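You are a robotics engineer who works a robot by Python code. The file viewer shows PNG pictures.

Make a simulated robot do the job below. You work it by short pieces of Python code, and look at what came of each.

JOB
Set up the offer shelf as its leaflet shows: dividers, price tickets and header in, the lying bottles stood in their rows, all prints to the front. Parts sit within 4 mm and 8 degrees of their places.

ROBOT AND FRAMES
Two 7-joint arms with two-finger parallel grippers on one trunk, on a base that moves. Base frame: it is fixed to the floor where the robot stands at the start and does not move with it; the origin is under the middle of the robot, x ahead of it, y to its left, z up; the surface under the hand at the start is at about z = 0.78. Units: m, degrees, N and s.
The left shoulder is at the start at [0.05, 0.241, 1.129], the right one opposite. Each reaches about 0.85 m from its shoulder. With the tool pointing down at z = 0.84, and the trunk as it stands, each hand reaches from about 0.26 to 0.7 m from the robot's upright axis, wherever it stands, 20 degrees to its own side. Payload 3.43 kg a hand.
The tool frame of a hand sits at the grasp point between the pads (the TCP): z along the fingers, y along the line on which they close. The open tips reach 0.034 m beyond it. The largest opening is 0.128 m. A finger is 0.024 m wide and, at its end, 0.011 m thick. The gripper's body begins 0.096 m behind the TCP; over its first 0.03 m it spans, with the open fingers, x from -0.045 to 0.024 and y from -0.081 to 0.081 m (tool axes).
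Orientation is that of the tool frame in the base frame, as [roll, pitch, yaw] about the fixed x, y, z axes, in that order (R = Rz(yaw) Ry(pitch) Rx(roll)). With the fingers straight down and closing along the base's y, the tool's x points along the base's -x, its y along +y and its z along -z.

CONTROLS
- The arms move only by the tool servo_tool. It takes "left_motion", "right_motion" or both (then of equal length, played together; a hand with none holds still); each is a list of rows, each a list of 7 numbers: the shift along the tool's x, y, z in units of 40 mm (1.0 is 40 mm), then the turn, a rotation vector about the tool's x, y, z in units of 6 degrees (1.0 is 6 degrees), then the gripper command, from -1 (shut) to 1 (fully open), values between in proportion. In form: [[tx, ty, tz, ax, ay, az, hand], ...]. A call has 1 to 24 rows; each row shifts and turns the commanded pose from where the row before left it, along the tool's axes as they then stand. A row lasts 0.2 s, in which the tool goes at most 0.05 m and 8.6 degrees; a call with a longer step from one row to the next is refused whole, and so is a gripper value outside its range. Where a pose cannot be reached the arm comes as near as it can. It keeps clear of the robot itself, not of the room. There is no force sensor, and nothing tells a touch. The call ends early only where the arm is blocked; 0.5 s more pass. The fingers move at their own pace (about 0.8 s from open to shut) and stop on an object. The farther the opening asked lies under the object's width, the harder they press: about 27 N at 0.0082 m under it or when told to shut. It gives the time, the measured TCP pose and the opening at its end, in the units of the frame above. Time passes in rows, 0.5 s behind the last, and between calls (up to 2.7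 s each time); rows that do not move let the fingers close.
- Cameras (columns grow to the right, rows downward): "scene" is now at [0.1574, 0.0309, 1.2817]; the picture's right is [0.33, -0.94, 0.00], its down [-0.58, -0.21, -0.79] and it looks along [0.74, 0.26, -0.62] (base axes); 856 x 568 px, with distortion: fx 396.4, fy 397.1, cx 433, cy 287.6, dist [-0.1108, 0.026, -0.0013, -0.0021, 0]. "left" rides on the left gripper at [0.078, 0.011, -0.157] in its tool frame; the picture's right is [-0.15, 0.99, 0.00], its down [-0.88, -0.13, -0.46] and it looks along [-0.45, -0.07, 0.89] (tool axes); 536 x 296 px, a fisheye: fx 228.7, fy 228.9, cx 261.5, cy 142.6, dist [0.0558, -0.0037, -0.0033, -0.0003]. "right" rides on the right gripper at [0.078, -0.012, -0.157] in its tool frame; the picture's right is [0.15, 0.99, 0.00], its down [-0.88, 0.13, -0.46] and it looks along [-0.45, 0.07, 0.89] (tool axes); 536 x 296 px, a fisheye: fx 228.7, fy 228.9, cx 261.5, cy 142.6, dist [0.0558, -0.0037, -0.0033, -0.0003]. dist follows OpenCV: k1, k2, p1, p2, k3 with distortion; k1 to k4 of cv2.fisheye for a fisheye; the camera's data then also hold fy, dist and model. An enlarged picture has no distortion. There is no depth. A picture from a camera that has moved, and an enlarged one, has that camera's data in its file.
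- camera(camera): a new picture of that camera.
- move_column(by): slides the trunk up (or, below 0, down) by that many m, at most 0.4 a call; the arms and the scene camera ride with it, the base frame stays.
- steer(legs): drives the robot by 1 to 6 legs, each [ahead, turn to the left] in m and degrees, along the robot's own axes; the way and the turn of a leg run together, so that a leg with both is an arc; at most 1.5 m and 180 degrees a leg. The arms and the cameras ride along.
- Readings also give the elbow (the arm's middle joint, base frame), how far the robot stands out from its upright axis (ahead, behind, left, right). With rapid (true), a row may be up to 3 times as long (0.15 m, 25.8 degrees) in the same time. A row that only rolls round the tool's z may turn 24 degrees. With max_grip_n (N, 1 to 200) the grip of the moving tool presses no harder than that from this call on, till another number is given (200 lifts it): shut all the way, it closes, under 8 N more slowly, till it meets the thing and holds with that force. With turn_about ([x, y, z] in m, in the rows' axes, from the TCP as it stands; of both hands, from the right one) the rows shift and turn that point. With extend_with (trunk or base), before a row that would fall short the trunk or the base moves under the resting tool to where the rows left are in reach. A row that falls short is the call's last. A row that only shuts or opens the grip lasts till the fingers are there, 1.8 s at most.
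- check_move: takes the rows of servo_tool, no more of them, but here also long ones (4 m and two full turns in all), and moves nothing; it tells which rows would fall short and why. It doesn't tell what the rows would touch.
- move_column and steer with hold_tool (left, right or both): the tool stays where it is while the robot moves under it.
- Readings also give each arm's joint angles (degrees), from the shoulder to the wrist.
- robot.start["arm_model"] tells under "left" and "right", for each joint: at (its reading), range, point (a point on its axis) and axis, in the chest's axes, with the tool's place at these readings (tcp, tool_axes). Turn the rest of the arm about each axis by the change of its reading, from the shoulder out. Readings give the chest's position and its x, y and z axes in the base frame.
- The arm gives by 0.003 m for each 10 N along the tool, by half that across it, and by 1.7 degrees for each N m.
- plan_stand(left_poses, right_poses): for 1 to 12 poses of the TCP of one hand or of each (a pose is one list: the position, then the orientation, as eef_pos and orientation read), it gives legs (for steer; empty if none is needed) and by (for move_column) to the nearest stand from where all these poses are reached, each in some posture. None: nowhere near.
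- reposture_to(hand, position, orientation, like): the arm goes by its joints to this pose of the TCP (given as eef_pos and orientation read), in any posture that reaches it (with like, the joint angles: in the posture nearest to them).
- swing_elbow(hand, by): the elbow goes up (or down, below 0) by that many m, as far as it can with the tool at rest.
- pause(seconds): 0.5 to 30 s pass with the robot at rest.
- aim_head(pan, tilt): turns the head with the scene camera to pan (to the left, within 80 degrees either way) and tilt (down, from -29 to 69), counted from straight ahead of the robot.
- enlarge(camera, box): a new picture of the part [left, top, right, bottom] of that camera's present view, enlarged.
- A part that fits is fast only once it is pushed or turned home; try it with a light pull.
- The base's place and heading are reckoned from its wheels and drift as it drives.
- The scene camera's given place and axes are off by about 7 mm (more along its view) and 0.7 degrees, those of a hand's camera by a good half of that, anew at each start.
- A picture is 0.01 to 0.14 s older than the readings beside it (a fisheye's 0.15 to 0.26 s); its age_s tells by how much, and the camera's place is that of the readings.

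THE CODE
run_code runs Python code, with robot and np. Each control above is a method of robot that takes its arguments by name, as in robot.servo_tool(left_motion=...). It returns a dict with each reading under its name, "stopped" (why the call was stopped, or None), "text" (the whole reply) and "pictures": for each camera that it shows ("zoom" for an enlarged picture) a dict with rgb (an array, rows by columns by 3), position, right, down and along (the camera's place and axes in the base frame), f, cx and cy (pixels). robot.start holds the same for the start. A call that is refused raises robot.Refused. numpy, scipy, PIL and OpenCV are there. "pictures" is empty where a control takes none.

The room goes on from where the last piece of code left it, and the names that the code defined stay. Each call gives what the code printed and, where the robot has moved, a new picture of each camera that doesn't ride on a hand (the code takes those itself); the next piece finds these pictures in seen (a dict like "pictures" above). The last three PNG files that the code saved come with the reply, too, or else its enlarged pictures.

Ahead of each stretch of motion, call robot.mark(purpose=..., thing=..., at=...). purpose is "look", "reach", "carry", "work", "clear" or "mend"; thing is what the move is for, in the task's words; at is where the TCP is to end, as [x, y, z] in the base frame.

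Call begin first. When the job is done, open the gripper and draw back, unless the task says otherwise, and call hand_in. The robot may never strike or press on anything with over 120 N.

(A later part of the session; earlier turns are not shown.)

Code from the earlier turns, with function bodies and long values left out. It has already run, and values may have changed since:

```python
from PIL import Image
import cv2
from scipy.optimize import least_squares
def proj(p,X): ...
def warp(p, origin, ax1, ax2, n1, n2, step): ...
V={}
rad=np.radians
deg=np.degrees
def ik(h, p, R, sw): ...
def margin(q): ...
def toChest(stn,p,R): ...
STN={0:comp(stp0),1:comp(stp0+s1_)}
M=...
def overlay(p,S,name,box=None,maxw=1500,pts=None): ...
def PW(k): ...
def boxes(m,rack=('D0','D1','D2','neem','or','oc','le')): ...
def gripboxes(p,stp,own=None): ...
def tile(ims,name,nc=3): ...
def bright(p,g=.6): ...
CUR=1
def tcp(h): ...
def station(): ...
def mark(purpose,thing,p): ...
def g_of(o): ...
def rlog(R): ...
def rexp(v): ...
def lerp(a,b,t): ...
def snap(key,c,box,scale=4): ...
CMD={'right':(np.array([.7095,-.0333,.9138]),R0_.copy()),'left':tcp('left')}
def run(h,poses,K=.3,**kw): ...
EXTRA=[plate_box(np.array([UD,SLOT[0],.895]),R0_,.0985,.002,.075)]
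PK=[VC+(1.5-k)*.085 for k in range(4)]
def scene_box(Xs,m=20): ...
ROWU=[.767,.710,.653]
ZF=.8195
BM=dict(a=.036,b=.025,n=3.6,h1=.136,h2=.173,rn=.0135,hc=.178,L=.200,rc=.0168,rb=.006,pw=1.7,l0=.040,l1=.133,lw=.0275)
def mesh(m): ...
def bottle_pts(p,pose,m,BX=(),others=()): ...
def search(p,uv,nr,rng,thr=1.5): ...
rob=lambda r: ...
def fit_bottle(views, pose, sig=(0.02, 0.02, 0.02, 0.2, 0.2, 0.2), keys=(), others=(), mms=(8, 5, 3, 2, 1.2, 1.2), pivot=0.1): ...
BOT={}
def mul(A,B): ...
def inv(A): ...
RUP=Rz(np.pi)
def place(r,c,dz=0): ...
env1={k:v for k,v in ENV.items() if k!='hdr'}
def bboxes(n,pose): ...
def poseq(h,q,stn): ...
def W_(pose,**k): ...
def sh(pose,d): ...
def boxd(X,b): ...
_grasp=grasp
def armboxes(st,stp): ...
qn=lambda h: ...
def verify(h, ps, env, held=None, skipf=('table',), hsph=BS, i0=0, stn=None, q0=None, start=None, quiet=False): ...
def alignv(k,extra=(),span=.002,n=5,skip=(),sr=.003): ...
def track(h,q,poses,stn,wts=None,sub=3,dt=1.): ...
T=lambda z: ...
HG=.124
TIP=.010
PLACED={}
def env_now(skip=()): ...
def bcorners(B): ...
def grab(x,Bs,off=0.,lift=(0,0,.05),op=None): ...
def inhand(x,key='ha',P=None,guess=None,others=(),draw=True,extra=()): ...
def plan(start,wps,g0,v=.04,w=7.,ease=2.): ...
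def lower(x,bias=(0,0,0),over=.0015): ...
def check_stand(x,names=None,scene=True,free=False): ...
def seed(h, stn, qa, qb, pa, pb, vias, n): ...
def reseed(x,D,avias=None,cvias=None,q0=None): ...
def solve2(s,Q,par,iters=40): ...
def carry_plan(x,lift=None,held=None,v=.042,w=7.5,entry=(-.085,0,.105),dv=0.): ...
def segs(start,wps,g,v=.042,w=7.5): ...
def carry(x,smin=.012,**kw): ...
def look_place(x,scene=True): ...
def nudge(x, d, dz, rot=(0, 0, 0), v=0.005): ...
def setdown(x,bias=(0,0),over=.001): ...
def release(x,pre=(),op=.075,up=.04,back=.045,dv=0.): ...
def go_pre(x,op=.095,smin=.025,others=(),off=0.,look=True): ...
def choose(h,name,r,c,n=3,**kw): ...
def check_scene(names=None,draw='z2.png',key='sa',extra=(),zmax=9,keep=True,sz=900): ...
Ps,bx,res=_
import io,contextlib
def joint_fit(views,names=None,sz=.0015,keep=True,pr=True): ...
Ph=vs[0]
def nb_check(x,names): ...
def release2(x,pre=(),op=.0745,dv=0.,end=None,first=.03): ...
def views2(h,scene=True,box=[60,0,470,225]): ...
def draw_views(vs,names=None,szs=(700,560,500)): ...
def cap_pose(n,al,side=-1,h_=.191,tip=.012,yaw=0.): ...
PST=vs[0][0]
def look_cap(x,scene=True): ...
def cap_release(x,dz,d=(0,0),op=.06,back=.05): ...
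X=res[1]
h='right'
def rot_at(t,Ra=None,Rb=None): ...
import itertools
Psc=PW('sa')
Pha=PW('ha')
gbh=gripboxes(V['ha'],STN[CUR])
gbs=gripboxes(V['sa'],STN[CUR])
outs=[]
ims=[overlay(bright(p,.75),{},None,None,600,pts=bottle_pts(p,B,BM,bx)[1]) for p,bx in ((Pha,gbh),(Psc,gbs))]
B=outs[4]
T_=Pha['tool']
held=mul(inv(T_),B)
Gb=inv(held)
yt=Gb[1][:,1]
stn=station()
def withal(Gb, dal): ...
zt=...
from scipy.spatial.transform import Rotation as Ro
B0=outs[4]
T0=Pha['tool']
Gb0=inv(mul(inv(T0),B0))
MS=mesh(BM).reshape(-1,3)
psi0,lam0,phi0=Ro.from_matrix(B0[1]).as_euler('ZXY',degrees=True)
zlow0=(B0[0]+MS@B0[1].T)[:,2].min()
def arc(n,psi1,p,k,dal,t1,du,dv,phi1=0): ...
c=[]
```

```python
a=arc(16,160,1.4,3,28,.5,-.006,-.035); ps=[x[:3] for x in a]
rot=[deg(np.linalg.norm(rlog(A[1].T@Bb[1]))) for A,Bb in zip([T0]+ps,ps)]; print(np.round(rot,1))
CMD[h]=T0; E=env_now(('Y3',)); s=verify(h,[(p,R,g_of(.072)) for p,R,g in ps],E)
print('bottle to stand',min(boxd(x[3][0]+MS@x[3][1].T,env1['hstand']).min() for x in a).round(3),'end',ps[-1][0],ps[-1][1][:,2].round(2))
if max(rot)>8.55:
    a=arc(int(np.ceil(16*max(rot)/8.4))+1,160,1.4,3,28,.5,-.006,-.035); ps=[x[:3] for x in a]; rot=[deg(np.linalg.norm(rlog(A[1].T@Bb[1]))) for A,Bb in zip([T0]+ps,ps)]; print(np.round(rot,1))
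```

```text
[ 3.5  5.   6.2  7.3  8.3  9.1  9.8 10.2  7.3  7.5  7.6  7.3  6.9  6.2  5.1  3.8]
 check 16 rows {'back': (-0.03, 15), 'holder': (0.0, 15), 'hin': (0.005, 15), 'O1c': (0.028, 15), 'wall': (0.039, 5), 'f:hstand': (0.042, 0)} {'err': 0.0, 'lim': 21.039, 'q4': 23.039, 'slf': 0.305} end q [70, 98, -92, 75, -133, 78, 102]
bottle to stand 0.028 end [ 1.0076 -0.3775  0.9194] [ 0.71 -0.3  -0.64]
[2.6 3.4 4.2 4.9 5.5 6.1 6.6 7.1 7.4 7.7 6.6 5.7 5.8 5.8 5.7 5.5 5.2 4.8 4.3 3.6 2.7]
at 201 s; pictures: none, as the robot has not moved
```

```python
def arc(psi1,p,k,dal,t1,du,dv,tmax=1.,w=7.5):
    def at(t):
        R=Ro.from_euler('ZXY',[psi0+(psi1-psi0)*t**p,lam0*(1-t**k),phi0*(1-t)],degrees=True).as_matrix(); b=B0[0]+[du*t,dv*t,0]; b[2]=zlow0-(MS@R.T)[:,2].min()
        G=withal(Gb0,dal*min(1,t/t1)); return (*mul((b,R),G),-1,(b,R),G)
    ts=np.linspace(0,tmax,41); P=[at(t) for t in ts]; s=np.r_[0,np.cumsum([deg(np.linalg.norm(rlog(A[1].T@Bb[1])))/w for A,Bb in zip(P,P[1:])])]
    N=int(np.ceil(s[-1]+2)); tt=np.linspace(0,N,20*N+1); vel=np.minimum(1,np.minimum(tt,N-tt)/2)+1e-9; ss=np.r_[0,np.cumsum((vel[1:]+vel[:-1])/2)]; ss*=s[-1]/ss[-1]
    return [at(np.interp(ss[20*i],s,ts)) for i in range(1,N+1)]
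c=[]
for psi1,p,dal,dv,tmax in itertools.product((170,190,210),(1.2,1.5,2),(26,),(-.05,-.09,-.13),(.65,.8,1.)):
    a=arc(psi1,p,3,dal,.5,-.006,dv,tmax); ps=[x[:3] for x in a]; s=verify(h,[(p_,R,g_of(.072)) for p_,R,g in ps],E,quiet=True)
    if s<.02: continue
    Qs=np.array([q for q,e in track(h,qn(h),ps,stn,sub=2)]); c.append((s,round(min(margin(q) for q in Qs)),len(ps),(psi1,p,dal,dv,tmax),Qs[-1].round().astype(int).tolist()))
c.sort(key=lambda x:(-x[3][4],-x[0]))
for x in c: print(x)
```

```text
(0.041, 29, 19, (170, 2, 26, -0.13, 1.0), [54, 118, -92, 91, -130, 56, 104])
(0.041, 24, 21, (190, 2, 26, -0.09, 1.0), [60, 123, -97, 94, -137, 41, 91])
(0.041, 20, 21, (190, 2, 26, -0.13, 1.0), [59, 127, -101, 96, -138, 36, 93])
(0.041, 23, 23, (210, 2, 26, -0.05, 1.0), [66, 124, -101, 90, -129, 24, 66])
(0.041, 18, 23, (210, 2, 26, -0.09, 1.0), [64, 129, -104, 91, -129, 18, 66])
(0.041, 14, 23, (210, 2, 26, -0.13, 1.0), [63, 133, -107, 91, -128, 12, 65])
(0.04, 23, 21, (190, 2, 26, -0.05, 1.0), [63, 117, -95, 91, -136, 46, 89])
(0.038, 25, 18, (170, 1.5, 26, -0.09, 1.0), [60, 113, -91, 88, -131, 63, 100])
(0.038, 28, 18, (170, 1.5, 26, -0.13, 1.0), [57, 118, -94, 91, -131, 57, 102])
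(0.038, 28, 19, (170, 2, 26, -0.09, 1.0), [57, 113, -90, 88, -130, 62, 101])
(0.033, 15, 20, (190, 1.5, 26, -0.05, 1.0), [72, 118, -99, 91, -137, 50, 85])
(0.033, 20, 20, (190, 1.5, 26, -0.09, 1.0), [66, 123, -99, 94, -137, 44, 87])
(0.033, 19, 20, (190, 1.5, 26, -0.13, 1.0), [64, 128, -102, 96, -138, 38, 89])
(0.029, 12, 18, (170, 1.2, 26, -0.09, 1.0), [72, 113, -97, 88, -134, 66, 97])
(0.029, 16, 18, (170, 1.2, 26, -0.13, 1.0), [63, 119, -96, 91, -133, 60, 100])
(0.029, 12, 22, (210, 1.5, 26, -0.13, 1.0), [72, 135, -107, 91, -120, 18, 50])
(0.041, 22, 15, (170, 2, 26, -0.05, 0.8), [67, 94, -82, 54, -117, 80, 98])
(0.041, 29, 15, (170, 2, 26, -0.09, 0.8), [62, 100, -82, 59, -114, 77, 100])
(0.041, 30, 15, (170, 2, 26, -0.13, 0.8), [58, 105, -83, 64, -110, 74, 100])
(0.041, 24, 16, (190, 2, 26, -0.05, 0.8), [67, 101, -85, 63, -116, 72, 92])
(0.041, 28, 16, (190, 2, 26, -0.09, 0.8), [62, 106, -85, 68, -113, 68, 93])
(0.041, 30, 16, (190, 2, 26, -0.13, 0.8), [59, 111, -87, 71, -111, 65, 93])
(0.041, 23, 17, (210, 2, 26, -0.05, 0.8), [68, 106, -88, 70, -115, 63, 83])
(0.041, 27, 17, (210, 2, 26, -0.09, 0.8), [64, 111, -88, 73, -112, 59, 83])
(0.041, 29, 17, (210, 2, 26, -0.13, 0.8), [62, 116, -90, 76, -110, 55, 83])
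(0.038, 22, 15, (170, 1.5, 26, -0.05, 0.8), [71, 97, -86, 59, -118, 77, 95])
(0.038, 25, 15, (170, 1.5, 26, -0.09, 0.8), [65, 103, -85, 64, -114, 74, 96])
(0.038, 28, 15, (170, 1.5, 26, -0.13, 0.8), [61, 108, -86, 68, -111, 70, 97])
(0.033, 15, 16, (190, 1.5, 26, -0.05, 0.8), [76, 104, -92, 68, -118, 69, 86])
(0.033, 20, 16, (190, 1.5, 26, -0.09, 0.8), [69, 109, -90, 71, -115, 65, 86])
(0.033, 22, 16, (190, 1.5, 26, -0.13, 0.8), [65, 114, -90, 75, -112, 60, 87])
(0.029, 12, 15, (170, 1.2, 26, -0.09, 0.8), [77, 105, -93, 66, -119, 74, 92])
(0.029, 15, 15, (170, 1.2, 26, -0.13, 0.8), [68, 110, -90, 70, -114, 69, 93])
(0.029, 12, 17, (210, 1.5, 26, -0.13, 0.8), [73, 119, -95, 78, -113, 53, 71])
(0.041, 23, 12, (170, 2, 26, -0.05, 0.65), [71, 88, -79, 34, -113, 84, 100])
(0.041, 28, 12, (170, 2, 26, -0.09, 0.65), [65, 93, -78, 41, -108, 83, 101])
(0.041, 30, 12, (170, 2, 26, -0.13, 0.65), [62, 98, -80, 46, -104, 80, 102])
(0.041, 24, 13, (190, 2, 26, -0.05, 0.65), [70, 92, -81, 42, -110, 80, 95])
(0.041, 28, 13, (190, 2, 26, -0.09, 0.65), [65, 97, -81, 47, -106, 78, 96])
(0.041, 30, 13, (190, 2, 26, -0.13, 0.65), [62, 102, -82, 51, -103, 76, 97])
(0.041, 23, 13, (210, 2, 26, -0.05, 0.65), [70, 96, -83, 47, -108, 76, 90])
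(0.041, 27, 13, (210, 2, 26, -0.09, 0.65), [66, 100, -83, 51, -105, 74, 90])
(0.041, 29, 13, (210, 2, 26, -0.13, 0.65), [63, 105, -84, 55, -102, 71, 90])
(0.038, 22, 12, (170, 1.5, 26, -0.05, 0.65), [74, 92, -84, 42, -111, 81, 95])
(0.038, 26, 12, (170, 1.5, 26, -0.09, 0.65), [68, 97, -83, 47, -107, 79, 96])
(0.038, 28, 12, (170, 1.5, 26, -0.13, 0.65), [64, 102, -83, 51, -103, 76, 97])
(0.033, 15, 13, (190, 1.5, 26, -0.05, 0.65), [79, 96, -89, 48, -110, 76, 88])
(0.033, 20, 13, (190, 1.5, 26, -0.09, 0.65), [72, 101, -86, 52, -107, 74, 89])
(0.033, 22, 13, (190, 1.5, 26, -0.13, 0.65), [67, 105, -86, 56, -103, 71, 89])
(0.029, 12, 13, (170, 1.2, 26, -0.09, 0.65), [80, 99, -91, 50, -110, 77, 92])
(0.029, 15, 13, (170, 1.2, 26, -0.13, 0.65), [71, 104, -88, 54, -106, 74, 92])
(0.029, 12, 14, (210, 1.5, 26, -0.13, 0.65), [74, 108, -91, 59, -105, 67, 79])
at 201 s; pictures: none, as the robot has not moved
```

```python
a=arc(170,2,3,26,.5,-.006,-.06,.8); ps=[x[:3] for x in a]; s=verify(h,[(p_,R,g_of(.072)) for p_,R,g in ps],E); assert s>.03
print('bottle to stand',min(boxd(x[3][0]+MS@x[3][1].T,env1['hstand']).min() for x in a).round(3))
mark('mend','yellow bottle',ps[-1][0]); run(h,ps)
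def fit_held(x,guess,dals=(0,-10,-20,10),scene=True):
    h=x['h']; snap('ha',h,[110,0,420,225],3); Pha=PW('ha'); vv=[(Pha,gripboxes(V['ha'],STN[CUR]))]; T_=Pha['tool']; Bg=mul(T_,inv(guess))
    if scene: snap('sa','scene',scene_box(list(bcorners(Bg)),25),5); vv.append((PW('sa'),gripboxes(V['sa'],STN[CUR])))
    out=[]
    for dal in dals:
        f=io.StringIO()
        with contextlib.redirect_stdout(f): B=fit_bottle(vv,mul(T_,inv(withal(guess,dal))),(.005,.002,.005,.08,.1,.1),mms=(8,5,3,2,1.2,1.2),pivot=HG)
        st=eval(f.getvalue()[f.getvalue().index('[('):]); out.append((sum(n/(.3+m) for n,m in st),B,st))
    _,B,st=max(out,key=lambda z:z[0]); x['held']=mul(inv(T_),B); G=inv(x['held']); zt=G[1][:,2]; yt=G[1][:,1]
    print(st,'alpha %.1f roll %.1f side %.1f'%(deg(np.arctan2(-zt[0],-zt[2])),deg(np.arcsin(yt[0])),deg(np.arcsin(yt[2]))),'tip',(G[0]+zt*.034).round(4),'lowest',(B[0]+MS@B[1].T)[:,2].min().round(4),'axis',B[1][:,2].round(2),'bottom',B[0])
    ims=[overlay(bright(p,.75),{},None,None,520,pts=bottle_pts(p,B,BM,bx)[1]) for p,bx in vv]
    Image.fromarray(np.hstack([np.pad(i,((0,max(j.shape[0] for j in ims)-i.shape[0]),(0,0),(0,0))) for i in ims])).save('z1.png'); return B
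B=fit_held(X,a[-1][4])
```

```text
check 15 rows {'f:hstand': (0.041, 0), 'wall': (0.046, 5), 'back': (0.054, 14), 'holder': (0.066, 14), 'f:wall': (0.067, 10), 'hin': (0.068, 14)} {'err': 0.0, 'lim': 24.253, 'q4': 26.253, 'slf': 0.305} end q [67, 96, -83, 55, -117, 80, 99]
bottle to stand 0.028
right t 204.7 p [ 1.0238 -0.4136  0.9288] z [ 0.481 -0.35  -0.804] x [ 0.609 -0.526  0.593] open 0.0703 q [61, 97, -78, 57, -115, 79, 100] sw 106 chest z 1.1622 stopped None
   rows 15 err mm [-3.4 -1.   3.1] deg [ 0.54 -0.03  0.02]
[(137, 0.65), (90, 0.55)] alpha 50.8 roll -0.4 side 0.2 tip [-0.003   0.      0.1215] lowest 0.7798 axis [ 0.17 -0.19  0.97] bottom [ 1.0177 -0.4008  0.7846]
at 205 s; pictures: scene, z1.png
```

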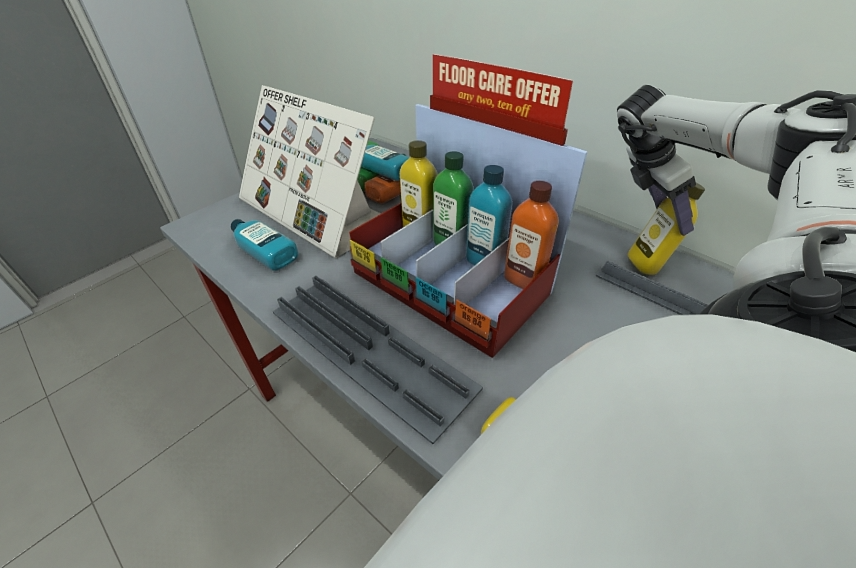

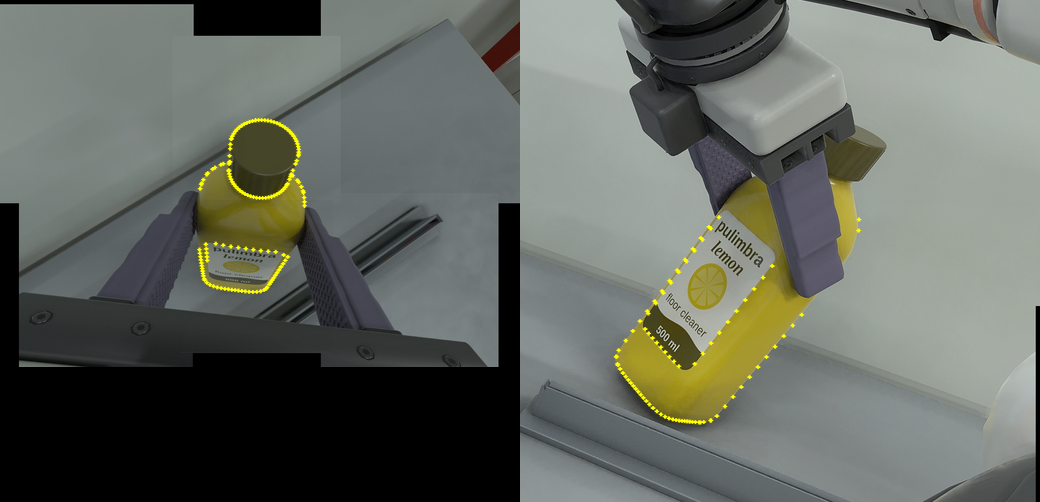

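```python
X['sp']=dict(X['sp'],Gb=inv(X['held'])); ig,ie=X['ig'],X['ie']; Q=X['Q'].copy(); q=qn(h); CMD[h]=lerp(CMD[h],tcp(h),.5)
Q[ig]=q; Q[ig+1]=q; P=mul(place(1,0),inv(X['held']))
Q[ig+2:ie]=seed(h,stn,q,Q[ie],sh(CMD[h],(0,0,.05)),sh(P,(-.075,0,.12)),[(.85,-.46,1.03),(.66,-.36,1.07),(.62,-.2,1.08)],ie-ig-2); X['Q']=Q
ps,s=carry_plan(X,lift=(-.003,-.01,.05),entry=(-.06,-.03,.125),dv=0.)
print(np.array([poseq(h,q,stn)[0] for q in X['carry']['Q']]).round(3).tolist()); print(X['carry']['Q'].round().astype(int).tolist())
print([round(deg(np.arccos(mul(p[:2],X['held'])[1][2,2]))) for p in ps])
```

```text
plan 2.69 {'clr': (0.019, 6, 27), 'slf': 0.146, 'lim': 10, 'q4': 48, 'key': 0.12, 'nul': 8}
 check 30 rows {'h:div0': (0.021, 29), 'h:hstand': (0.027, 3), 'h:O1': (0.032, 7), 'h:sideR': (0.033, 8), 'f:O1': (0.034, 10), 'h:sideL': (0.035, 29)} {'err': 0.0, 'lim': 12.023, 'q4': 50.927, 'slf': 0.237} end q [108, 30, -125, 51, -110, 97, 107]
[[1.025, -0.412, 0.928], [1.022, -0.422, 0.98], [0.887, -0.417, 1.006], [0.742, -0.394, 1.018], [0.628, -0.288, 1.015], [0.569, -0.145, 1.014], [0.58, -0.048, 1.062], [0.628, -0.016, 1.09], [0.647, 0.011, 1.056], [0.687, 0.011, 1.034], [0.687, 0.011, 0.965]]
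[[61, 97, -78, 57, -115, 79, 100], [65, 100, -71, 60, -120, 87, 95], [75, 117, -71, 89, -98, 95, 99], [88, 128, -74, 109, -76, 94, 103], [100, 125, -87, 121, -68, 72, 105], [102, 97, -96, 104, -64, 62, 100], [112, 57, -100, 75, -89, 94, 114], [113, 36, -118, 64, -114, 105, 110], [106, 31, -119, 51, -115, 99, 106], [104, 34, -120, 49, -116, 94, 104], [97, 33, -121, 48, -116, 89, 109]]
code149:6: RuntimeWarning: invalid value encountered in arccos
  print([round(deg(np.arccos(mul(p[:2],X['held'])[1][2,2]))) for p in ps])
Traceback (most recent call last):
  File "code149", line 6, in <module>
    print([round(deg(np.arccos(mul(p[:2],X['held'])[1][2,2]))) for p in ps])
           ~~~~~^^^^^^^^^^^^^^^^^^^^^^^^^^^^^^^^^^^^^^^^^^^^^^
ValueError: cannot convert float NaN to integer
at 205 s; pictures: none, as the robot has not moved
```

```python
Pp=sh(P,(-.04,.0,.098)); R0=CMD[h][1]; rt=lambda t:lerp((np.zeros(3),R0),(np.zeros(3),P[1]),t)[1]; c=[]
for t1,t2,t3,v2,z2,z3,u3 in itertools.product((.1,),(.5,.8),(.9,1),(-.42,-.45),(1.03,1.06),(1.075,),(.63,.645)):
    w=[W_((CMD[h][0]+[-.01,-.012,.075],rt(t1)),v=.032,b=.045),W_((np.array([.73,v2,z2]),rt(t2)),b=.1),W_((np.array([u3,-.29,z3]),rt(t3)),b=.08),W_((np.array([u3,-.04,z3]),P[1]),b=.03),W_(Pp,v=.03)]
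    ps=plan(CMD[h],w,-1,.045,7.5); s=verify(h,[(p_,R,g_of(.072)) for p_,R,g in ps],E,X['held'],i0=3,quiet=True); Qs=np.array([qn(h)]+[q for q,e in track(h,qn(h),ps,stn,sub=2)])
    c.append((s,round(min(margin(q) for q in Qs)),round(np.abs(np.diff(Qs,axis=0)).max()),len(ps),(t2,t3,v2,z2,u3),ps))
c.sort(key=lambda x:(x[3]>24,-min(x[0],.024),x[2]-x[1]))
for x in c[:6]: print(x[:5])
ps=c[0][5]; verify(h,[(p_,R,g_of(.072)) for p_,R,g in ps],E,X['held'],i0=3)
```

```text
(-1, 1, 21, 22, (0.5, 1, -0.42, 1.06, 0.63))
(-1, 1, 21, 22, (0.5, 1, -0.45, 1.06, 0.645))
(-1, 1, 22, 22, (0.5, 0.9, -0.42, 1.06, 0.63))
(-1, 1, 22, 22, (0.5, 0.9, -0.45, 1.03, 0.645))
(-1, 1, 22, 22, (0.5, 0.9, -0.45, 1.06, 0.645))
(-1, 1, 22, 21, (0.5, 1, -0.42, 1.06, 0.645))
 check 22 rows {'back': (0.026, 6), 'h:div0': (0.026, 21), 'hin': (0.035, 6), 'h:div1': (0.035, 16), 'h:div2': (0.035, 14), 'h:O1': (0.039, 12)} {'err': 0.032, 'lim': 1.014, 'q4': 56.771, 'slf': 0.186} end q [-63, 146, 46, 64, -104, 96, 112]
at 205 s; pictures: none, as the robot has not moved
```

```python
S=segs(CMD[h],X['wp'],-1); print([len(s_) for s_ in S],[s_[-1][0].round(3) for s_ in S])
allp=sum(S,[]); s=verify(h,[(p_,R,g_of(.072)) for p_,R,g in allp],E,X['held'],i0=3); assert s>.018
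print([round(deg(np.arccos(min(1,mul(p_[:2],X['held'])[1][2,2])))) for p_ in allp])
Qs=np.array([qn(h)]+[q for q,e in track(h,qn(h),allp,stn,sub=2)]); print(np.abs(np.diff(Qs,axis=0)).max(1).round())
mark('carry','yellow bottle',P[0])
for s_ in S: run(h,s_)
look_place(X,True)
```

```text
[16, 16] [array([ 0.604, -0.217,  1.014]), array([0.647, 0.009, 1.055])]
 check 32 rows {'h:div0': (0.021, 31), 'h:hstand': (0.028, 3), 'h:O1': (0.032, 7), 'h:sideR': (0.033, 9), 'f:O1': (0.034, 10), 'h:sideL': (0.035, 31)} {'err': 0.0, 'lim': 12.102, 'q4': 50.927, 'slf': 0.237} end q [108, 30, -125, 51, -110, 97, 107]
[14, 14, 20, 27, 33, 39, 45, 52, 58, 64, 69, 74, 79, 83, 84, 85, 85, 86, 81, 74, 67, 60, 53, 46, 38, 31, 24, 16, 9, 2, 0, 0]
[ 1.  4.  8.  8.  8.  7.  6.  6.  5.  4.  5.  6.  6.  5.  7.  2.  2.  7. 10.  8.  7.  7.  7.  6.  4.  4.  4.  4.  4.  5.  7.  3.]
right t 208.3 p [ 0.6043 -0.216   1.0125] z [-0.413  0.49  -0.768] x [ 0.865 -0.051 -0.498] open 0.0703 q [102, 111, -94, 113, -67, 67, 102] sw 82 chest z 1.1664 stopped None
   rows 16 err mm [-0.1  0.9 -1.8] deg [-0.43 -0.46  0.31]
right t 212.0 p [0.6481 0.0087 1.0502] z [ 0.767  0.004 -0.641] x [0.641 0.003 0.767] open 0.0703 q [105, 33, -116, 52, -117, 100, 106] sw 111 chest z 1.1641 stopped None
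   rows 16 err mm [ 1.5 -0.6 -4.3] deg [ 0.15  0.68 -0.13]
   ha shift mm [-1.  -0.8 -0.1] deg [-0.15 -0.01  0.05] n 101 med 0.15
 bottle bottom [0.6641 0.0112 0.9065] cap [0.6653 0.0082 1.0955] axis [ 0.006 -0.016  1.   ] label [-1.     0.006  0.006] [(123, 0.78)]
  in hand: grip point shift mm [ 5.4 -1.2 -0.4] turn deg [-0.92  0.32 -0.23]
  bottom minus place mm [-45.9   1.7  87. ] turn [ 0.92  0.35 -0.32]
   sa shift mm [ 0.7 -0.4  0.7] deg [-0.08  0.   -0.02] n 69 med 0.09
 bottle bottom [0.6641 0.0114 0.9067] cap [0.6651 0.0082 1.0957] axis [ 0.006 -0.017  1.   ] label [-1.     0.006  0.006] [(122, 0.74), (51, 1.79)]
  with scene [-45.9   1.9  87.2] turn [ 0.99  0.33 -0.35]
at 212 s; pictures: scene, z1.png
```

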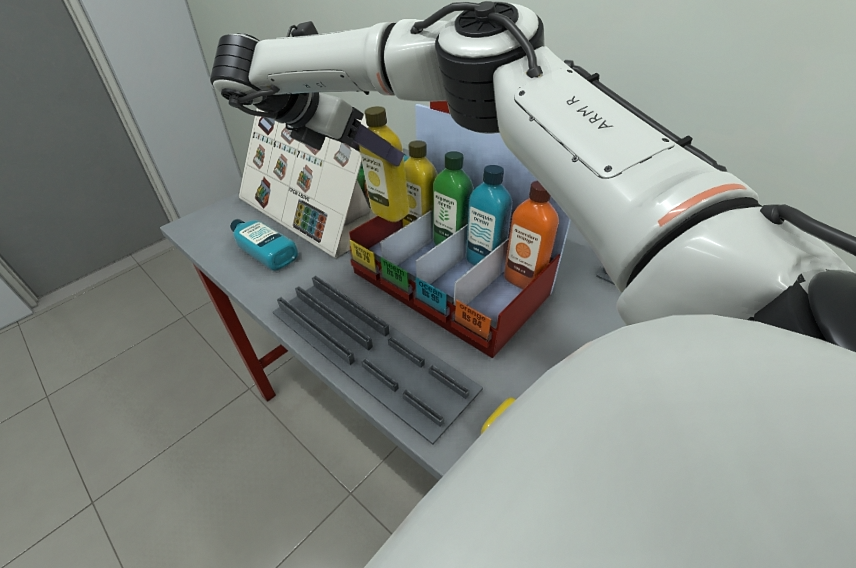

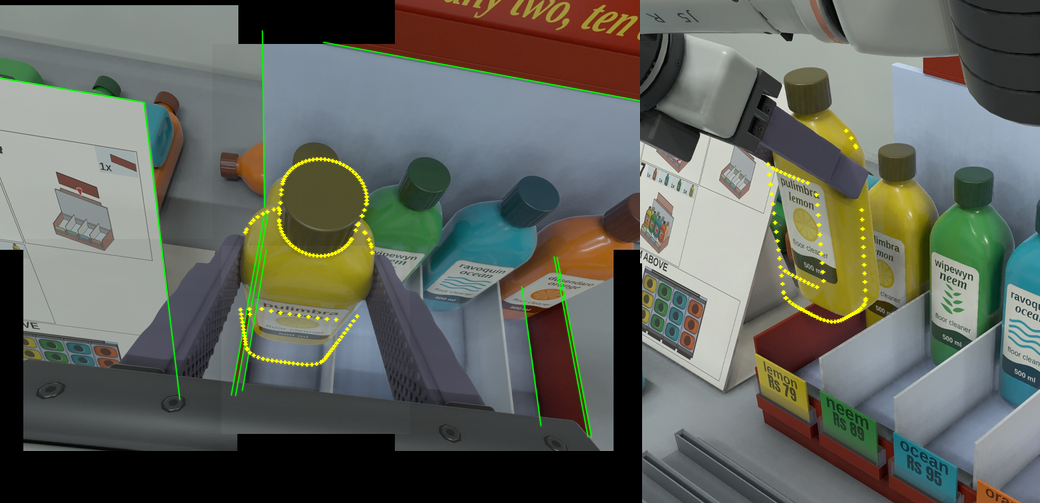

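```python
def refit_place(x,dals=(0,-6,-12,-18),scene=True):
    # pose of the held bottle from several starts, in views aligned to the tray
    h=x['h']; Pr=x['Pr']; vv=[(Pr,gripboxes(V['ha'],STN[CUR]))]; T_=Pr['tool']; guess=x['sp']['Gb']; oth=[BOT[m] for m in PLACED if m!=x['name']]; P=place(*x['rc']); out=[]
    if scene:
        ab=[(G,c_,hh*[.7,.7,.8]) for G,c_,hh in armboxes(V['sa']['st'],STN[CUR])]; Ps=alignv('sa',list(bboxes('h',x['B']).values())+[b for q in BOT.values() for b in bboxes('n',q).values()]+ab); g=gripboxes(V['sa'],STN[CUR])
        vv.append((Ps,g[:2]+g[5:7]+boxes(M,())+EXTRA+ab))
    for dal in dals:
        f=io.StringIO()
        with contextlib.redirect_stdout(f): B=fit_bottle(vv,mul(T_,inv(withal(guess,dal))),(.005,.002,.005,.03,.1,.04),mms=(8,5,3,2,1.2,1.2),pivot=HG,others=oth)
        st=eval(f.getvalue()[f.getvalue().index('[('):]); out.append((sum(n/(.3+m) for n,m in st),B,st))
    _,B,st=max(out,key=lambda z:z[0]); x['held']=mul(inv(T_),B); x['B']=B; G=inv(x['held']); zt=G[1][:,2]; x['sp']=dict(x['sp'],Gb=G)
    print(st,'alpha %.1f'%deg(np.arctan2(-zt[0],-zt[2])),'tip',(G[0]+zt*.034).round(4),'bottom minus place mm',((B[0]-P[0])*1e3).round(1),'turn',deg(rlog(B[1]@P[1].T)).round(2))
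    ims=[overlay(bright(p,.75),{},None,None,sz,pts=bottle_pts(p,B,BM,bx,oth)[1]) for (p,bx),sz in zip(vv,(600,400))]
    Image.fromarray(np.hstack([np.pad(i,((0,max(j.shape[0] for j in ims)-i.shape[0]),(0,0),(0,0))) for i in ims])).save('z1.png')
refit_place(X)
Pn=mul(place(1,0),inv(X['held'])); ps=plan(X['tool'],[W_(sh(Pn,(-.004,0,.072)),b=.018,v=.02,w=2.5),W_(sh(Pn,(-.002,0,.006)),v=.02)],g_of(.072),ease=1.5)
verify(h,ps,env_now(('Y3',)),X['held'],start=X['tool'])
```

```text
sa shift mm [ 0.7 -0.5  0.7] deg [-0.08 -0.   -0.02] n 72 med 0.08
[(142, 0.82), (133, 0.69)] alpha 45.3 tip [-0.0015  0.0001  0.1228] bottom minus place mm [-28.1  -1.3  86.3] turn [ 0.05 -4.79 -0.37]
 check 7 rows {'h:sideL': (0.004, 6), 'h:div0': (0.004, 3), 'h:Y2': (0.006, 6), 'h:Y2c': (0.015, 6), 'h:G1': (0.021, 6), 'f:Y2': (0.024, 6)} {'err': 0.0, 'lim': 15.364, 'q4': 48.628, 'slf': 0.243} end q [99, 35, -120, 49, -112, 89, 106]
at 212 s; pictures: z1.png
```

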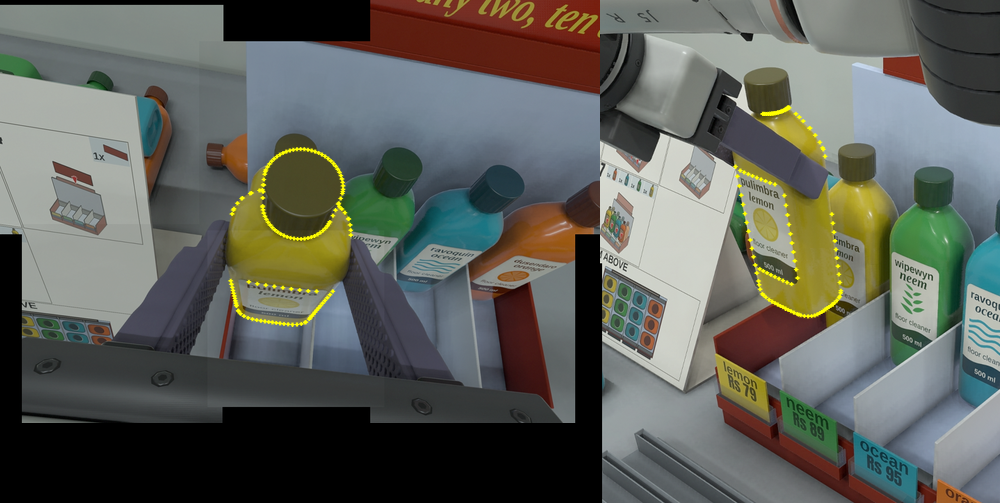

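```python
def lower2(x,bias=(0,0),up=.006,du=-.002):
    h=x['h']; CMD[h]=x['tool']; P=mul(sh(place(*x['rc']),(bias[0],bias[1],0)),inv(x['held'])); x['P']=P
    ps=plan(CMD[h],[W_(sh(P,(-.012 if du<0 else -.001,0,.066)),b=.018,v=.02,w=2.),W_(sh(P,(du*1.5,0,.02)),b=.006,v=.02),W_(sh(P,(du,0,up)),v=.009)],-1,ease=1.5)
    s=verify(h,[(p,R,g_of(.072)) for p,R,g in ps],env_now((x['name'],)),x['held']); run(h,ps,K=0)
lower2(X,(0,.001))
def look_low(x,scene=True):
    h=x['h']; Bg=mul(tcp(h),x['held']); x['B']=Bg; hb=list(bboxes('h',Bg).values())
    snap('ha',h,[90,0,440,225],3); x['Pr']=alignv('ha',hb,skip=(x['name'],),span=.004,n=9); x['tool']=x['Pr']['tool']; x['sp']=dict(x['sp'],Gb=inv(x['held']))
    if scene: snap('sa','scene',scene_box([(u,v,z) for u in(.6,.81) for v in(PK[x['rc'][1]]-.13,PK[x['rc'][1]]+.13) for z in(.78,1.1)],5),4)
    refit_place(x,(0,),scene)
look_low(X)
```

```text
check 8 rows {'h:sideL': (0.003, 7), 'h:div0': (0.005, 3), 'h:Y2': (0.006, 7), 'h:Y2c': (0.015, 5), 'h:G1': (0.021, 6), 'f:Y2': (0.024, 7)} {'err': 0.0, 'lim': 15.3, 'q4': 48.102, 'slf': 0.243} end q [99, 35, -120, 48, -112, 89, 106]
right t 214.8 p [0.687  0.0134 0.9734] z [ 0.716  0.005 -0.698] x [0.698 0.017 0.716] open 0.0703 q [97, 36, -115, 47, -116, 90, 105] sw 111 chest z 1.1641 stopped None
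   rows 8 err mm [1.6 3.3 1.2] deg [-0.33 -0.39  0.17]
   ha shift mm [-0.  -2.5 -0.4] deg [-0.14  0.03 -0.14] n 68 med 0.15
   sa shift mm [ 0.6 -0.5  0.9] deg [-0.07  0.01 -0.02] n 75 med 0.12
[(137, 0.42), (76, 0.57)] alpha 45.0 tip [-0.0021  0.0001  0.1216] bottom minus place mm [0.6 0.4 8.1] turn [-0.57 -0.7   0.81]
at 215 s; pictures: scene, z1.png
```

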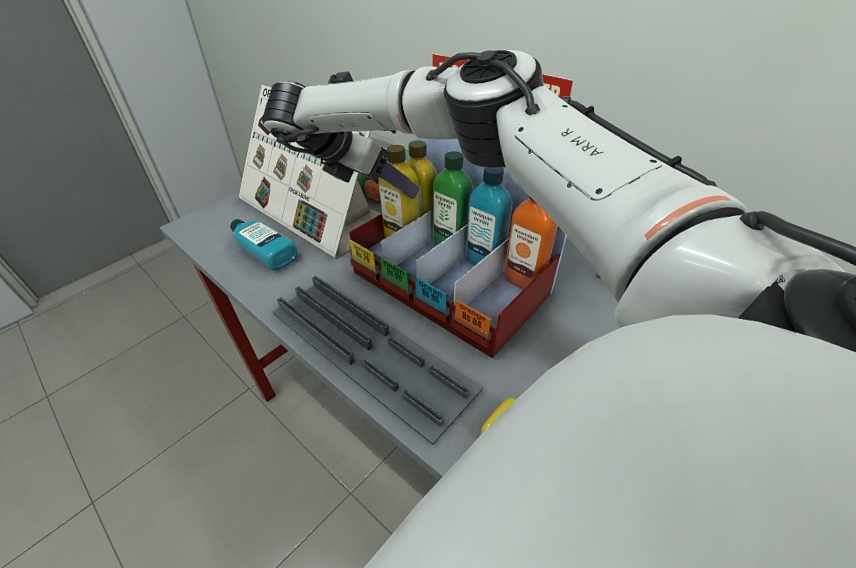

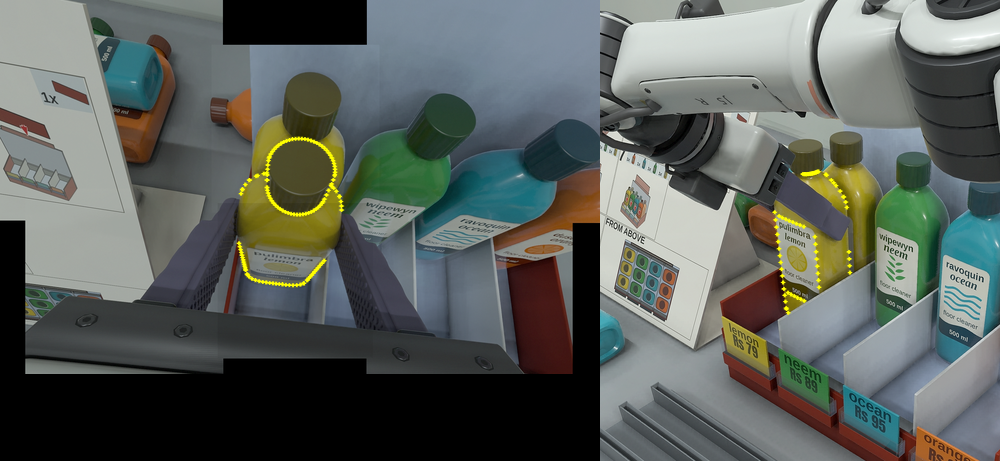

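```python
release2(X,setdown(X,bias=(0.,.0008),over=.0005),op=.085,end=sh(CMD[h],(-.06,0,.06)))
vs=views2('right'); joint_fit(vs,['Y3','Y2','G1'],sz=.0005); draw_views(vs,['Y3','Y2','G1']); V['hst2']=V['ha']; PST2=vs[0][0]
```

```text
set down by mm [-0.6  0.4 -8.1]
right t 215.8 p [0.6857 0.0103 0.966 ] z [ 0.718  0.007 -0.696] x [0.696 0.017 0.718] open 0.0703 q [96, 35, -115, 47, -116, 90, 106] sw 111 chest z 1.1641 stopped None
   rows 3 err mm [ 1.  -0.2  2.4] deg [-0.26 -0.59  0.24]
right t 218.8 p [0.6249 0.0122 1.0322] z [ 0.718  0.004 -0.696] x [0.696 0.016 0.718] open 0.0855 q [104, 31, -115, 51, -113, 99, 107] sw 111 chest z 1.1647 stopped None
   rows 8 err mm [-0.5  2.1  0. ] deg [-0.33 -0.59  0.07]
   ha shift mm [-1.  -0.8  1.3] deg [0.01 0.18 0.08] n 226 med 0.15
   sa shift mm [ 0.8 -0.2  0.7] deg [-0.06  0.03 -0.03] n 109 med 0.08
   Y3 off mm [-1.1  0.2 -0.7] yaw 0.7 (199, 0.43), (119, 0.45)]
   Y2 off mm [-2.9 -0.1 -1.5] yaw 0.5 (117, 0.44), (69, 0.47)]
   G1 off mm [ 0.5  1.2 -0.4] yaw -0.1 (149, 0.35), (58, 0.21)]
at 219 s; pictures: scene, z1.png
```

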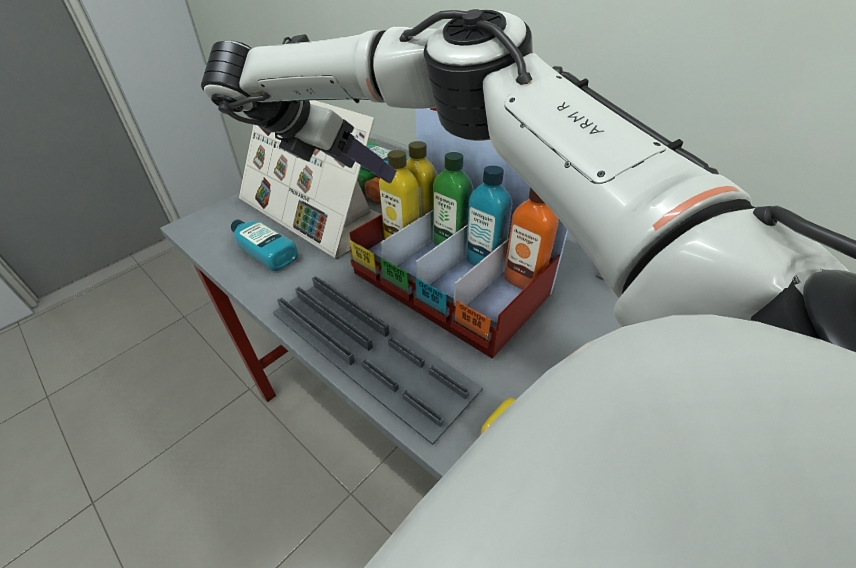

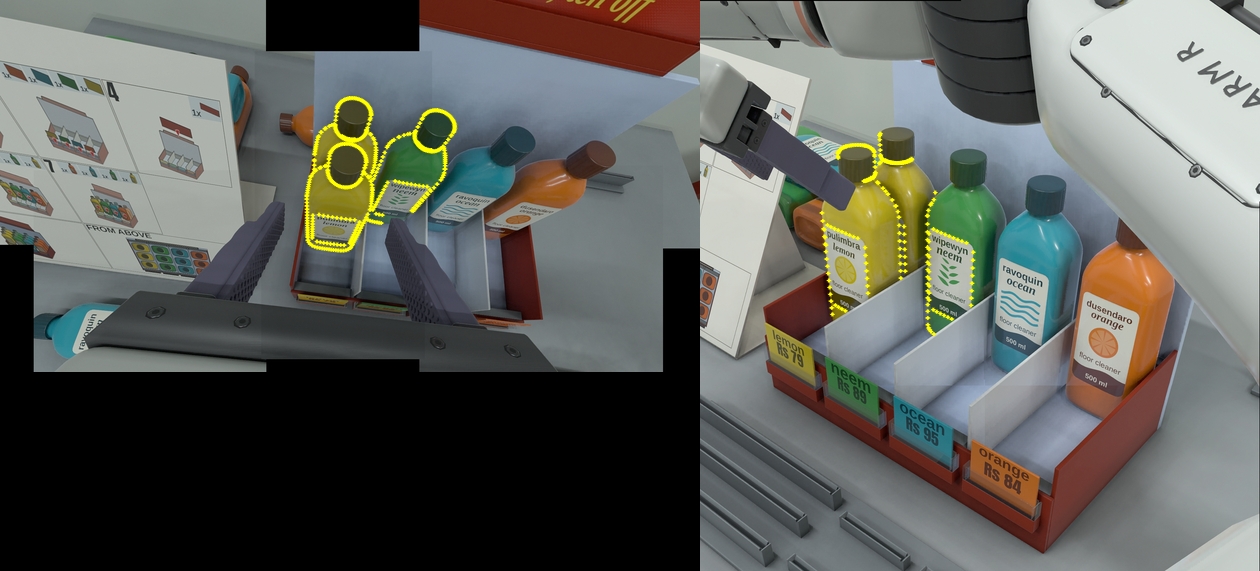

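```python
def cap_fit(views,n,zfix=None,draw=False):
    B=BOT[n]; oth=[BOT[m] for m in PLACED if m!=n]; x=np.r_[B[0][:2],ZF-.0005]
    for mm in (3,1.5,1.):
        D=[]
        for p,bx in views:
            fp,uv,nr=bottle_pts(p,(x,RUP),BM,bx,oth); X_=fp(BM); k=X_[:,2]>BM['hc']+.002
            if k.sum()<10: continue
            ppm=p['f']/((x+[0,0,.19]-p['position'])@p['along'])/1e3; e,ok=search(p,uv[k],nr[k],max(3,mm*ppm)); D.append((p,X_[k][ok],nr[k][ok],e[ok],ppm))
        f=lambda y:np.r_[rob(np.concatenate([((proj(p,y+X_@RUP.T)-e)*nr).sum(1)/ppm/.3 for p,X_,nr,e,ppm in D])),(y[2]-(zfix or ZF))/(.00002 if zfix else .01)]
        x=least_squares(f,x,x_scale=.001).x
    return ((x-place(*PLACED[n])[0])*1e3).round(1),[len(d[1]) for d in D]
gbx=lambda key:gripboxes(V[key],STN[CUR])+boxes(M,())+EXTRA
VA=[(PST,gbx('hstack')),(PST2,gbx('hst2')),Ph,(Ps,bx)]
for n,vv in (('Y2',VA),('Y2',VA[:3]),('B3',[VA[0],VA[1],vs[1]]),('O1',[VA[0],VA[1],vs[1]]),('G1',[VA[1],vs[1]]),('Y3',[VA[1],vs[1]])):
    print(n,cap_fit(vv,n),cap_fit(vv,n,ZF-.0005))
# the leaflet's top view, rectified
print([k for k in V])
```

```text
Y2 (array([-2.7,  0. , -0.8]), [45, 43, 42, 43]) (array([-3. , -0.1, -0.5]), [44, 43, 42, 43])
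Y2 (array([-2.7,  0. , -0.7]), [45, 43, 42]) (array([-2.9, -0. , -0.5]), [44, 43, 42])
B3 (array([-0. ,  1.2, -0.8]), [44, 42]) (array([-0.3,  1.4, -0.5]), [44, 42])
O1 (array([ 1. , -2.7, -1. ]), [43, 42]) (array([ 0.5, -2. , -0.5]), [43, 42])
G1 (array([ 3.4, -0.3, -2.9]), [42]) (array([ 0.5,  1.1, -0.5]), [42])
Y3 (array([-1.2,  0.1, -0.7]), [44, 41]) (array([-1.3,  0.1, -0.5]), [44, 41])
['s0', 'l0', 'r0', 's1', 'r1', 'l1', 'r2', 'r3', 's3', 'r4', 's4', 'r5', 's5', 'ra', 'sa', 'rw', 'sb', 'rh', 'ha', 'hb', 'hstack', 'hst2']
at 219 s; pictures: none, as the robot has not moved
```

```python
up_=np.array([M['lu1']-M['lu0'],0,M['lz1']-M['lz0']]); Ll=np.linalg.norm(up_); up_/=Ll
o0=np.array([M['lu0'],.31,M['lz0']])+up_*.125
snap('lf','scene',[280,190,345,255],6); ims=[]
for k in ('s0','s1','l0','l1','lf','r2','r3'):
    try:
        im=warp(PW(k),o0,[0,-1,0],-up_,850,620,.0002); ims.append(im); print(k,V[k]['cam'],im.mean().round(),cv2.Laplacian(cv2.cvtColor(im,cv2.COLOR_RGB2GRAY),cv2.CV_32F).std().round(2))
    except Exception as e: print(k,e)
tile([cv2.resize(i,(425,310)) for i in ims],'z1.png',4)
```

```text
s0 scene 131.0 15.23
s1 scene 108.0 16.38
l0 left 101.0 3.01
l1 left 113.0 2.1
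lf scene 133.0 9.45
r2 right 0.0 0.0
r3 right 0.0 0.0
at 219 s; pictures: z1.png
```

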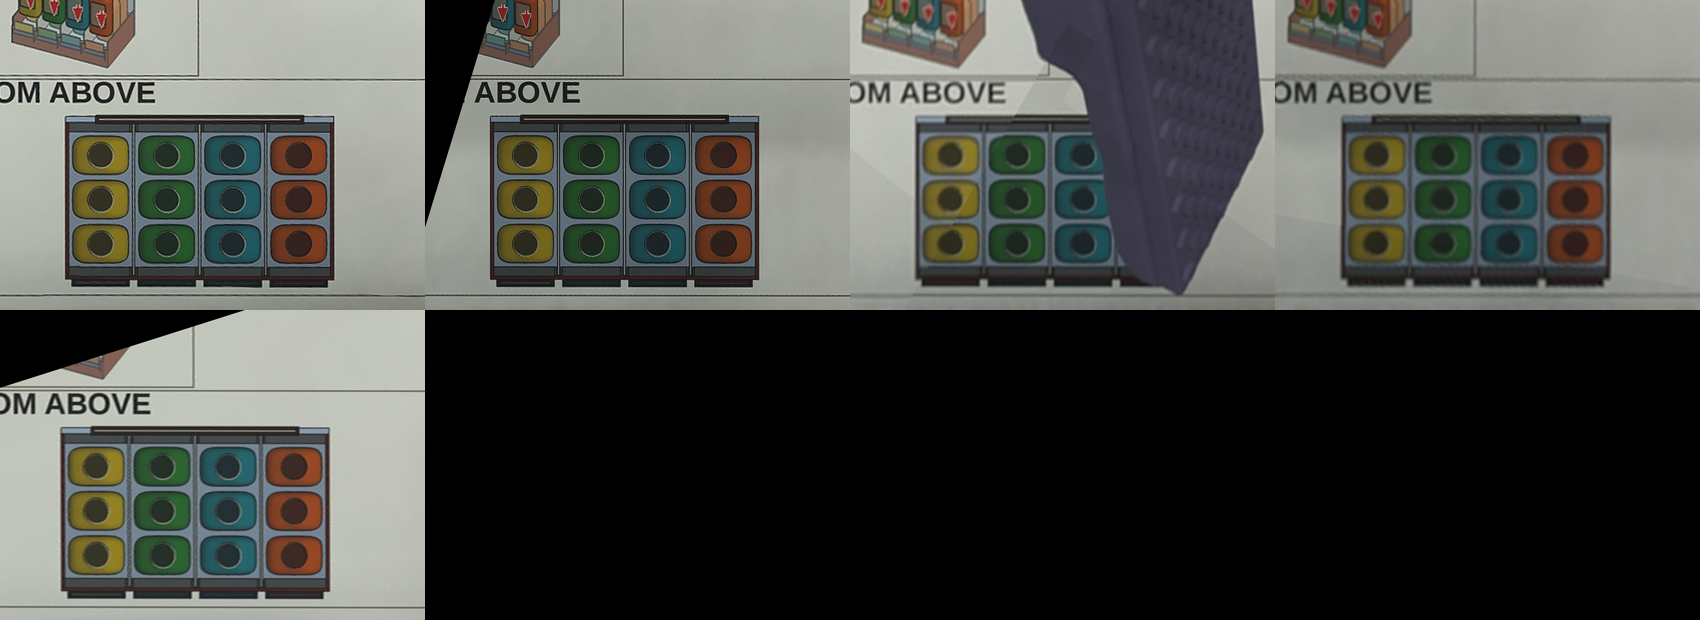

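```python
for n in ('Y2','Y3','G1'): BOT[n]=(np.r_[BOT[n][0][:2],ZF],RUP)
BOT['Y2']=(np.array([ROWU[0]-.0027,PK[0],ZF]),RUP)
ST4=['B2','O3','G2','G3']
print({n:(BOT[n][0].round(3),BOT[n][1][:,2].round(2)) for n in ST4+['O2','B1','Y1']}); print([k for k in env1], len(EXTRA))
def stack_draw(views,names,sz=(800,600)):
    ims=[]
    for (p,bx),s_ in zip(views,sz):
        uv=np.vstack([bottle_pts(p,BOT[n],BM,bx,[BOT[m] for m in BOT if m!=n])[1] for n in names]); al=proj(p,np.vstack([bcorners(BOT[n]) for n in names])); H,W=p['rgb'].shape[:2]
        box=[int(max(0,al[:,0].min()-30)),int(max(0,al[:,1].min()-30)),int(min(W,al[:,0].max()+30)),int(min(H,al[:,1].max()+30))]
        ims.append(overlay(bright(p,.7),{},None,box,s_,pts=uv))
    Image.fromarray(np.hstack([np.pad(i,((0,max(j.shape[0] for j in ims)-i.shape[0]),(0,0),(0,0))) for i in ims])).save('z1.png')
SV=[(PST,gbx('hstack')),(Ps,bx)]
stack_draw(SV,ST4)
```

```text
{'B2': (array([0.91 , 0.2  , 0.854]), array([0.02, 1.  , 0.  ])), 'O3': (array([0.826, 0.227, 0.804]), array([1., 0., 0.])), 'G2': (array([0.83 , 0.312, 0.804]), array([1., 0., 0.])), 'G3': (array([1.045, 0.47 , 0.804]), array([-1.  , -0.05,  0.  ])), 'O2': (array([ 0.945, -0.064,  0.803]), array([-0.07,  1.  ,  0.  ])), 'B1': (array([0.529, 0.182, 0.804]), array([-0.03,  1.  ,  0.  ])), 'Y1': (array([ 0.506, -0.36 ,  0.803]), array([-0.05, -1.  ,  0.01]))}
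['table', 'wall', 'front', 'sideL', 'sideR', 'back', 'holder', 'leaf', 'leaffoot', 'rackD', 'rackT', 'div0', 'div1', 'div2', 'tick', 'hstand'] 8
at 219 s; pictures: z1.png
```

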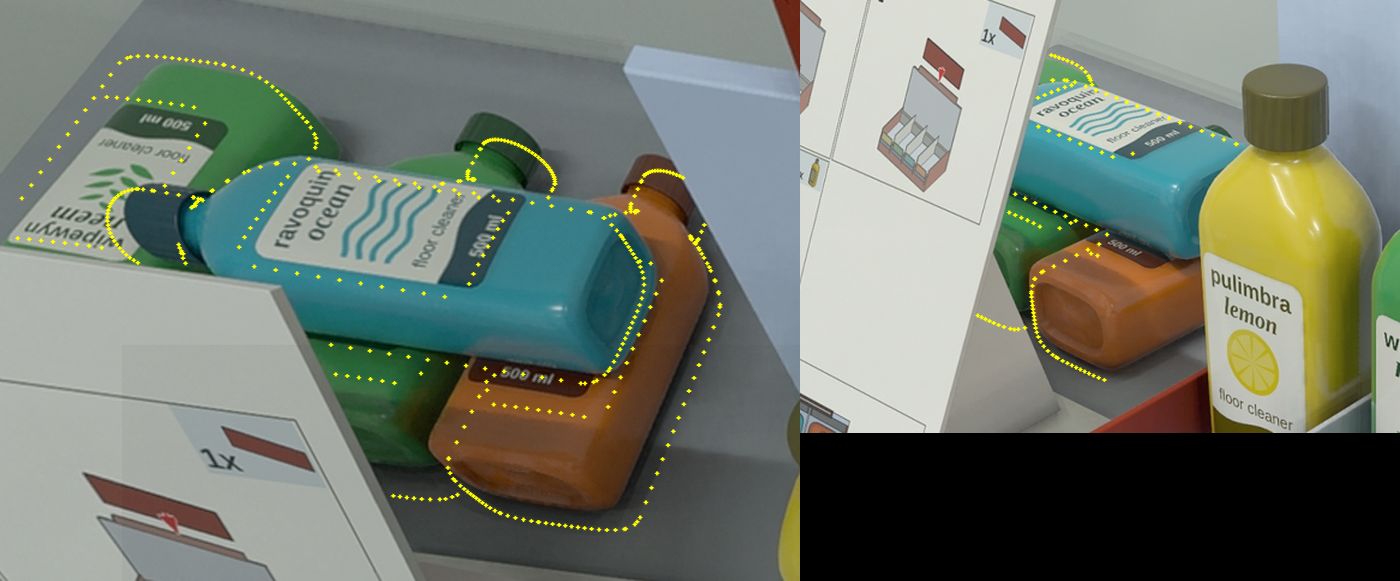

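```python
BOT['B2']=(BOT['B2'][0]+[.004,-.008,.001],BOT['B2'][1]); BOT['O3']=(BOT['O3'][0]+[.012,.012,0],BOT['O3'][1]); BOT['G2']=(BOT['G2'][0]+[.025,.016,0],BOT['G2'][1]); BOT['G3']=(BOT['G3'][0]+[0,-.015,0],BOT['G3'][1])
for it in range(2):
    for n in ST4:
        print(n,end='')
        BOT[n]=fit_bottle(SV,BOT[n],(.001,.01,.01,.06,.005,.005),others=[BOT[m] for m in BOT if m!=n],mms=(10,7,5,3,2) if it==0 else (4,3,2,1.5))
stack_draw(SV,ST4)
```

```text
B2 bottle bottom [0.9183 0.1976 0.8511] cap [0.9189 0.3866 0.8526] axis [0.003 1.    0.008] label [-0.003 -0.008  1.   ] [(176, 0.28), (50, 0.45)]
O3 bottle bottom [0.8365 0.2414 0.8028] cap [1.0254 0.2348 0.8045] axis [ 0.999 -0.035  0.009] label [-0.009  0.     1.   ] [(132, 0.38), (52, 0.48)]
G2 bottle bottom [0.8485 0.3277 0.8014] cap [1.0375 0.3268 0.803 ] axis [ 1.    -0.005  0.008] label [-0.008 -0.001  1.   ] [(87, 0.34), (24, 0.59)]
G3 bottle bottom [1.0422 0.4547 0.8033] cap [0.8534 0.4629 0.8028] axis [-0.999  0.043 -0.003] label [-0.003  0.002  1.   ] [(70, 0.24), (14, 0.31)]
B2 bottle bottom [0.9186 0.1978 0.8509] cap [0.919  0.3867 0.8526] axis [0.002 1.    0.009] label [-0.005 -0.009  1.   ] [(177, 0.31), (50, 0.35)]
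O3 bottle bottom [0.8365 0.2415 0.8027] cap [1.0253 0.2346 0.8047] axis [ 0.999 -0.037  0.011] label [-0.011  0.     1.   ] [(134, 0.37), (49, 0.41)]
G2 bottle bottom [0.8488 0.328  0.8009] cap [1.0378 0.3271 0.8027] axis [ 1.    -0.005  0.01 ] label [-0.01  -0.003  1.   ] [(87, 0.34), (24, 0.47)]
G3 bottle bottom [1.0427 0.4552 0.803 ] cap [0.854  0.4643 0.8019] axis [-0.999  0.048 -0.006] label [-0.006  0.002  1.   ] [(70, 0.28), (14, 0.17)]
at 219 s; pictures: z1.png
```

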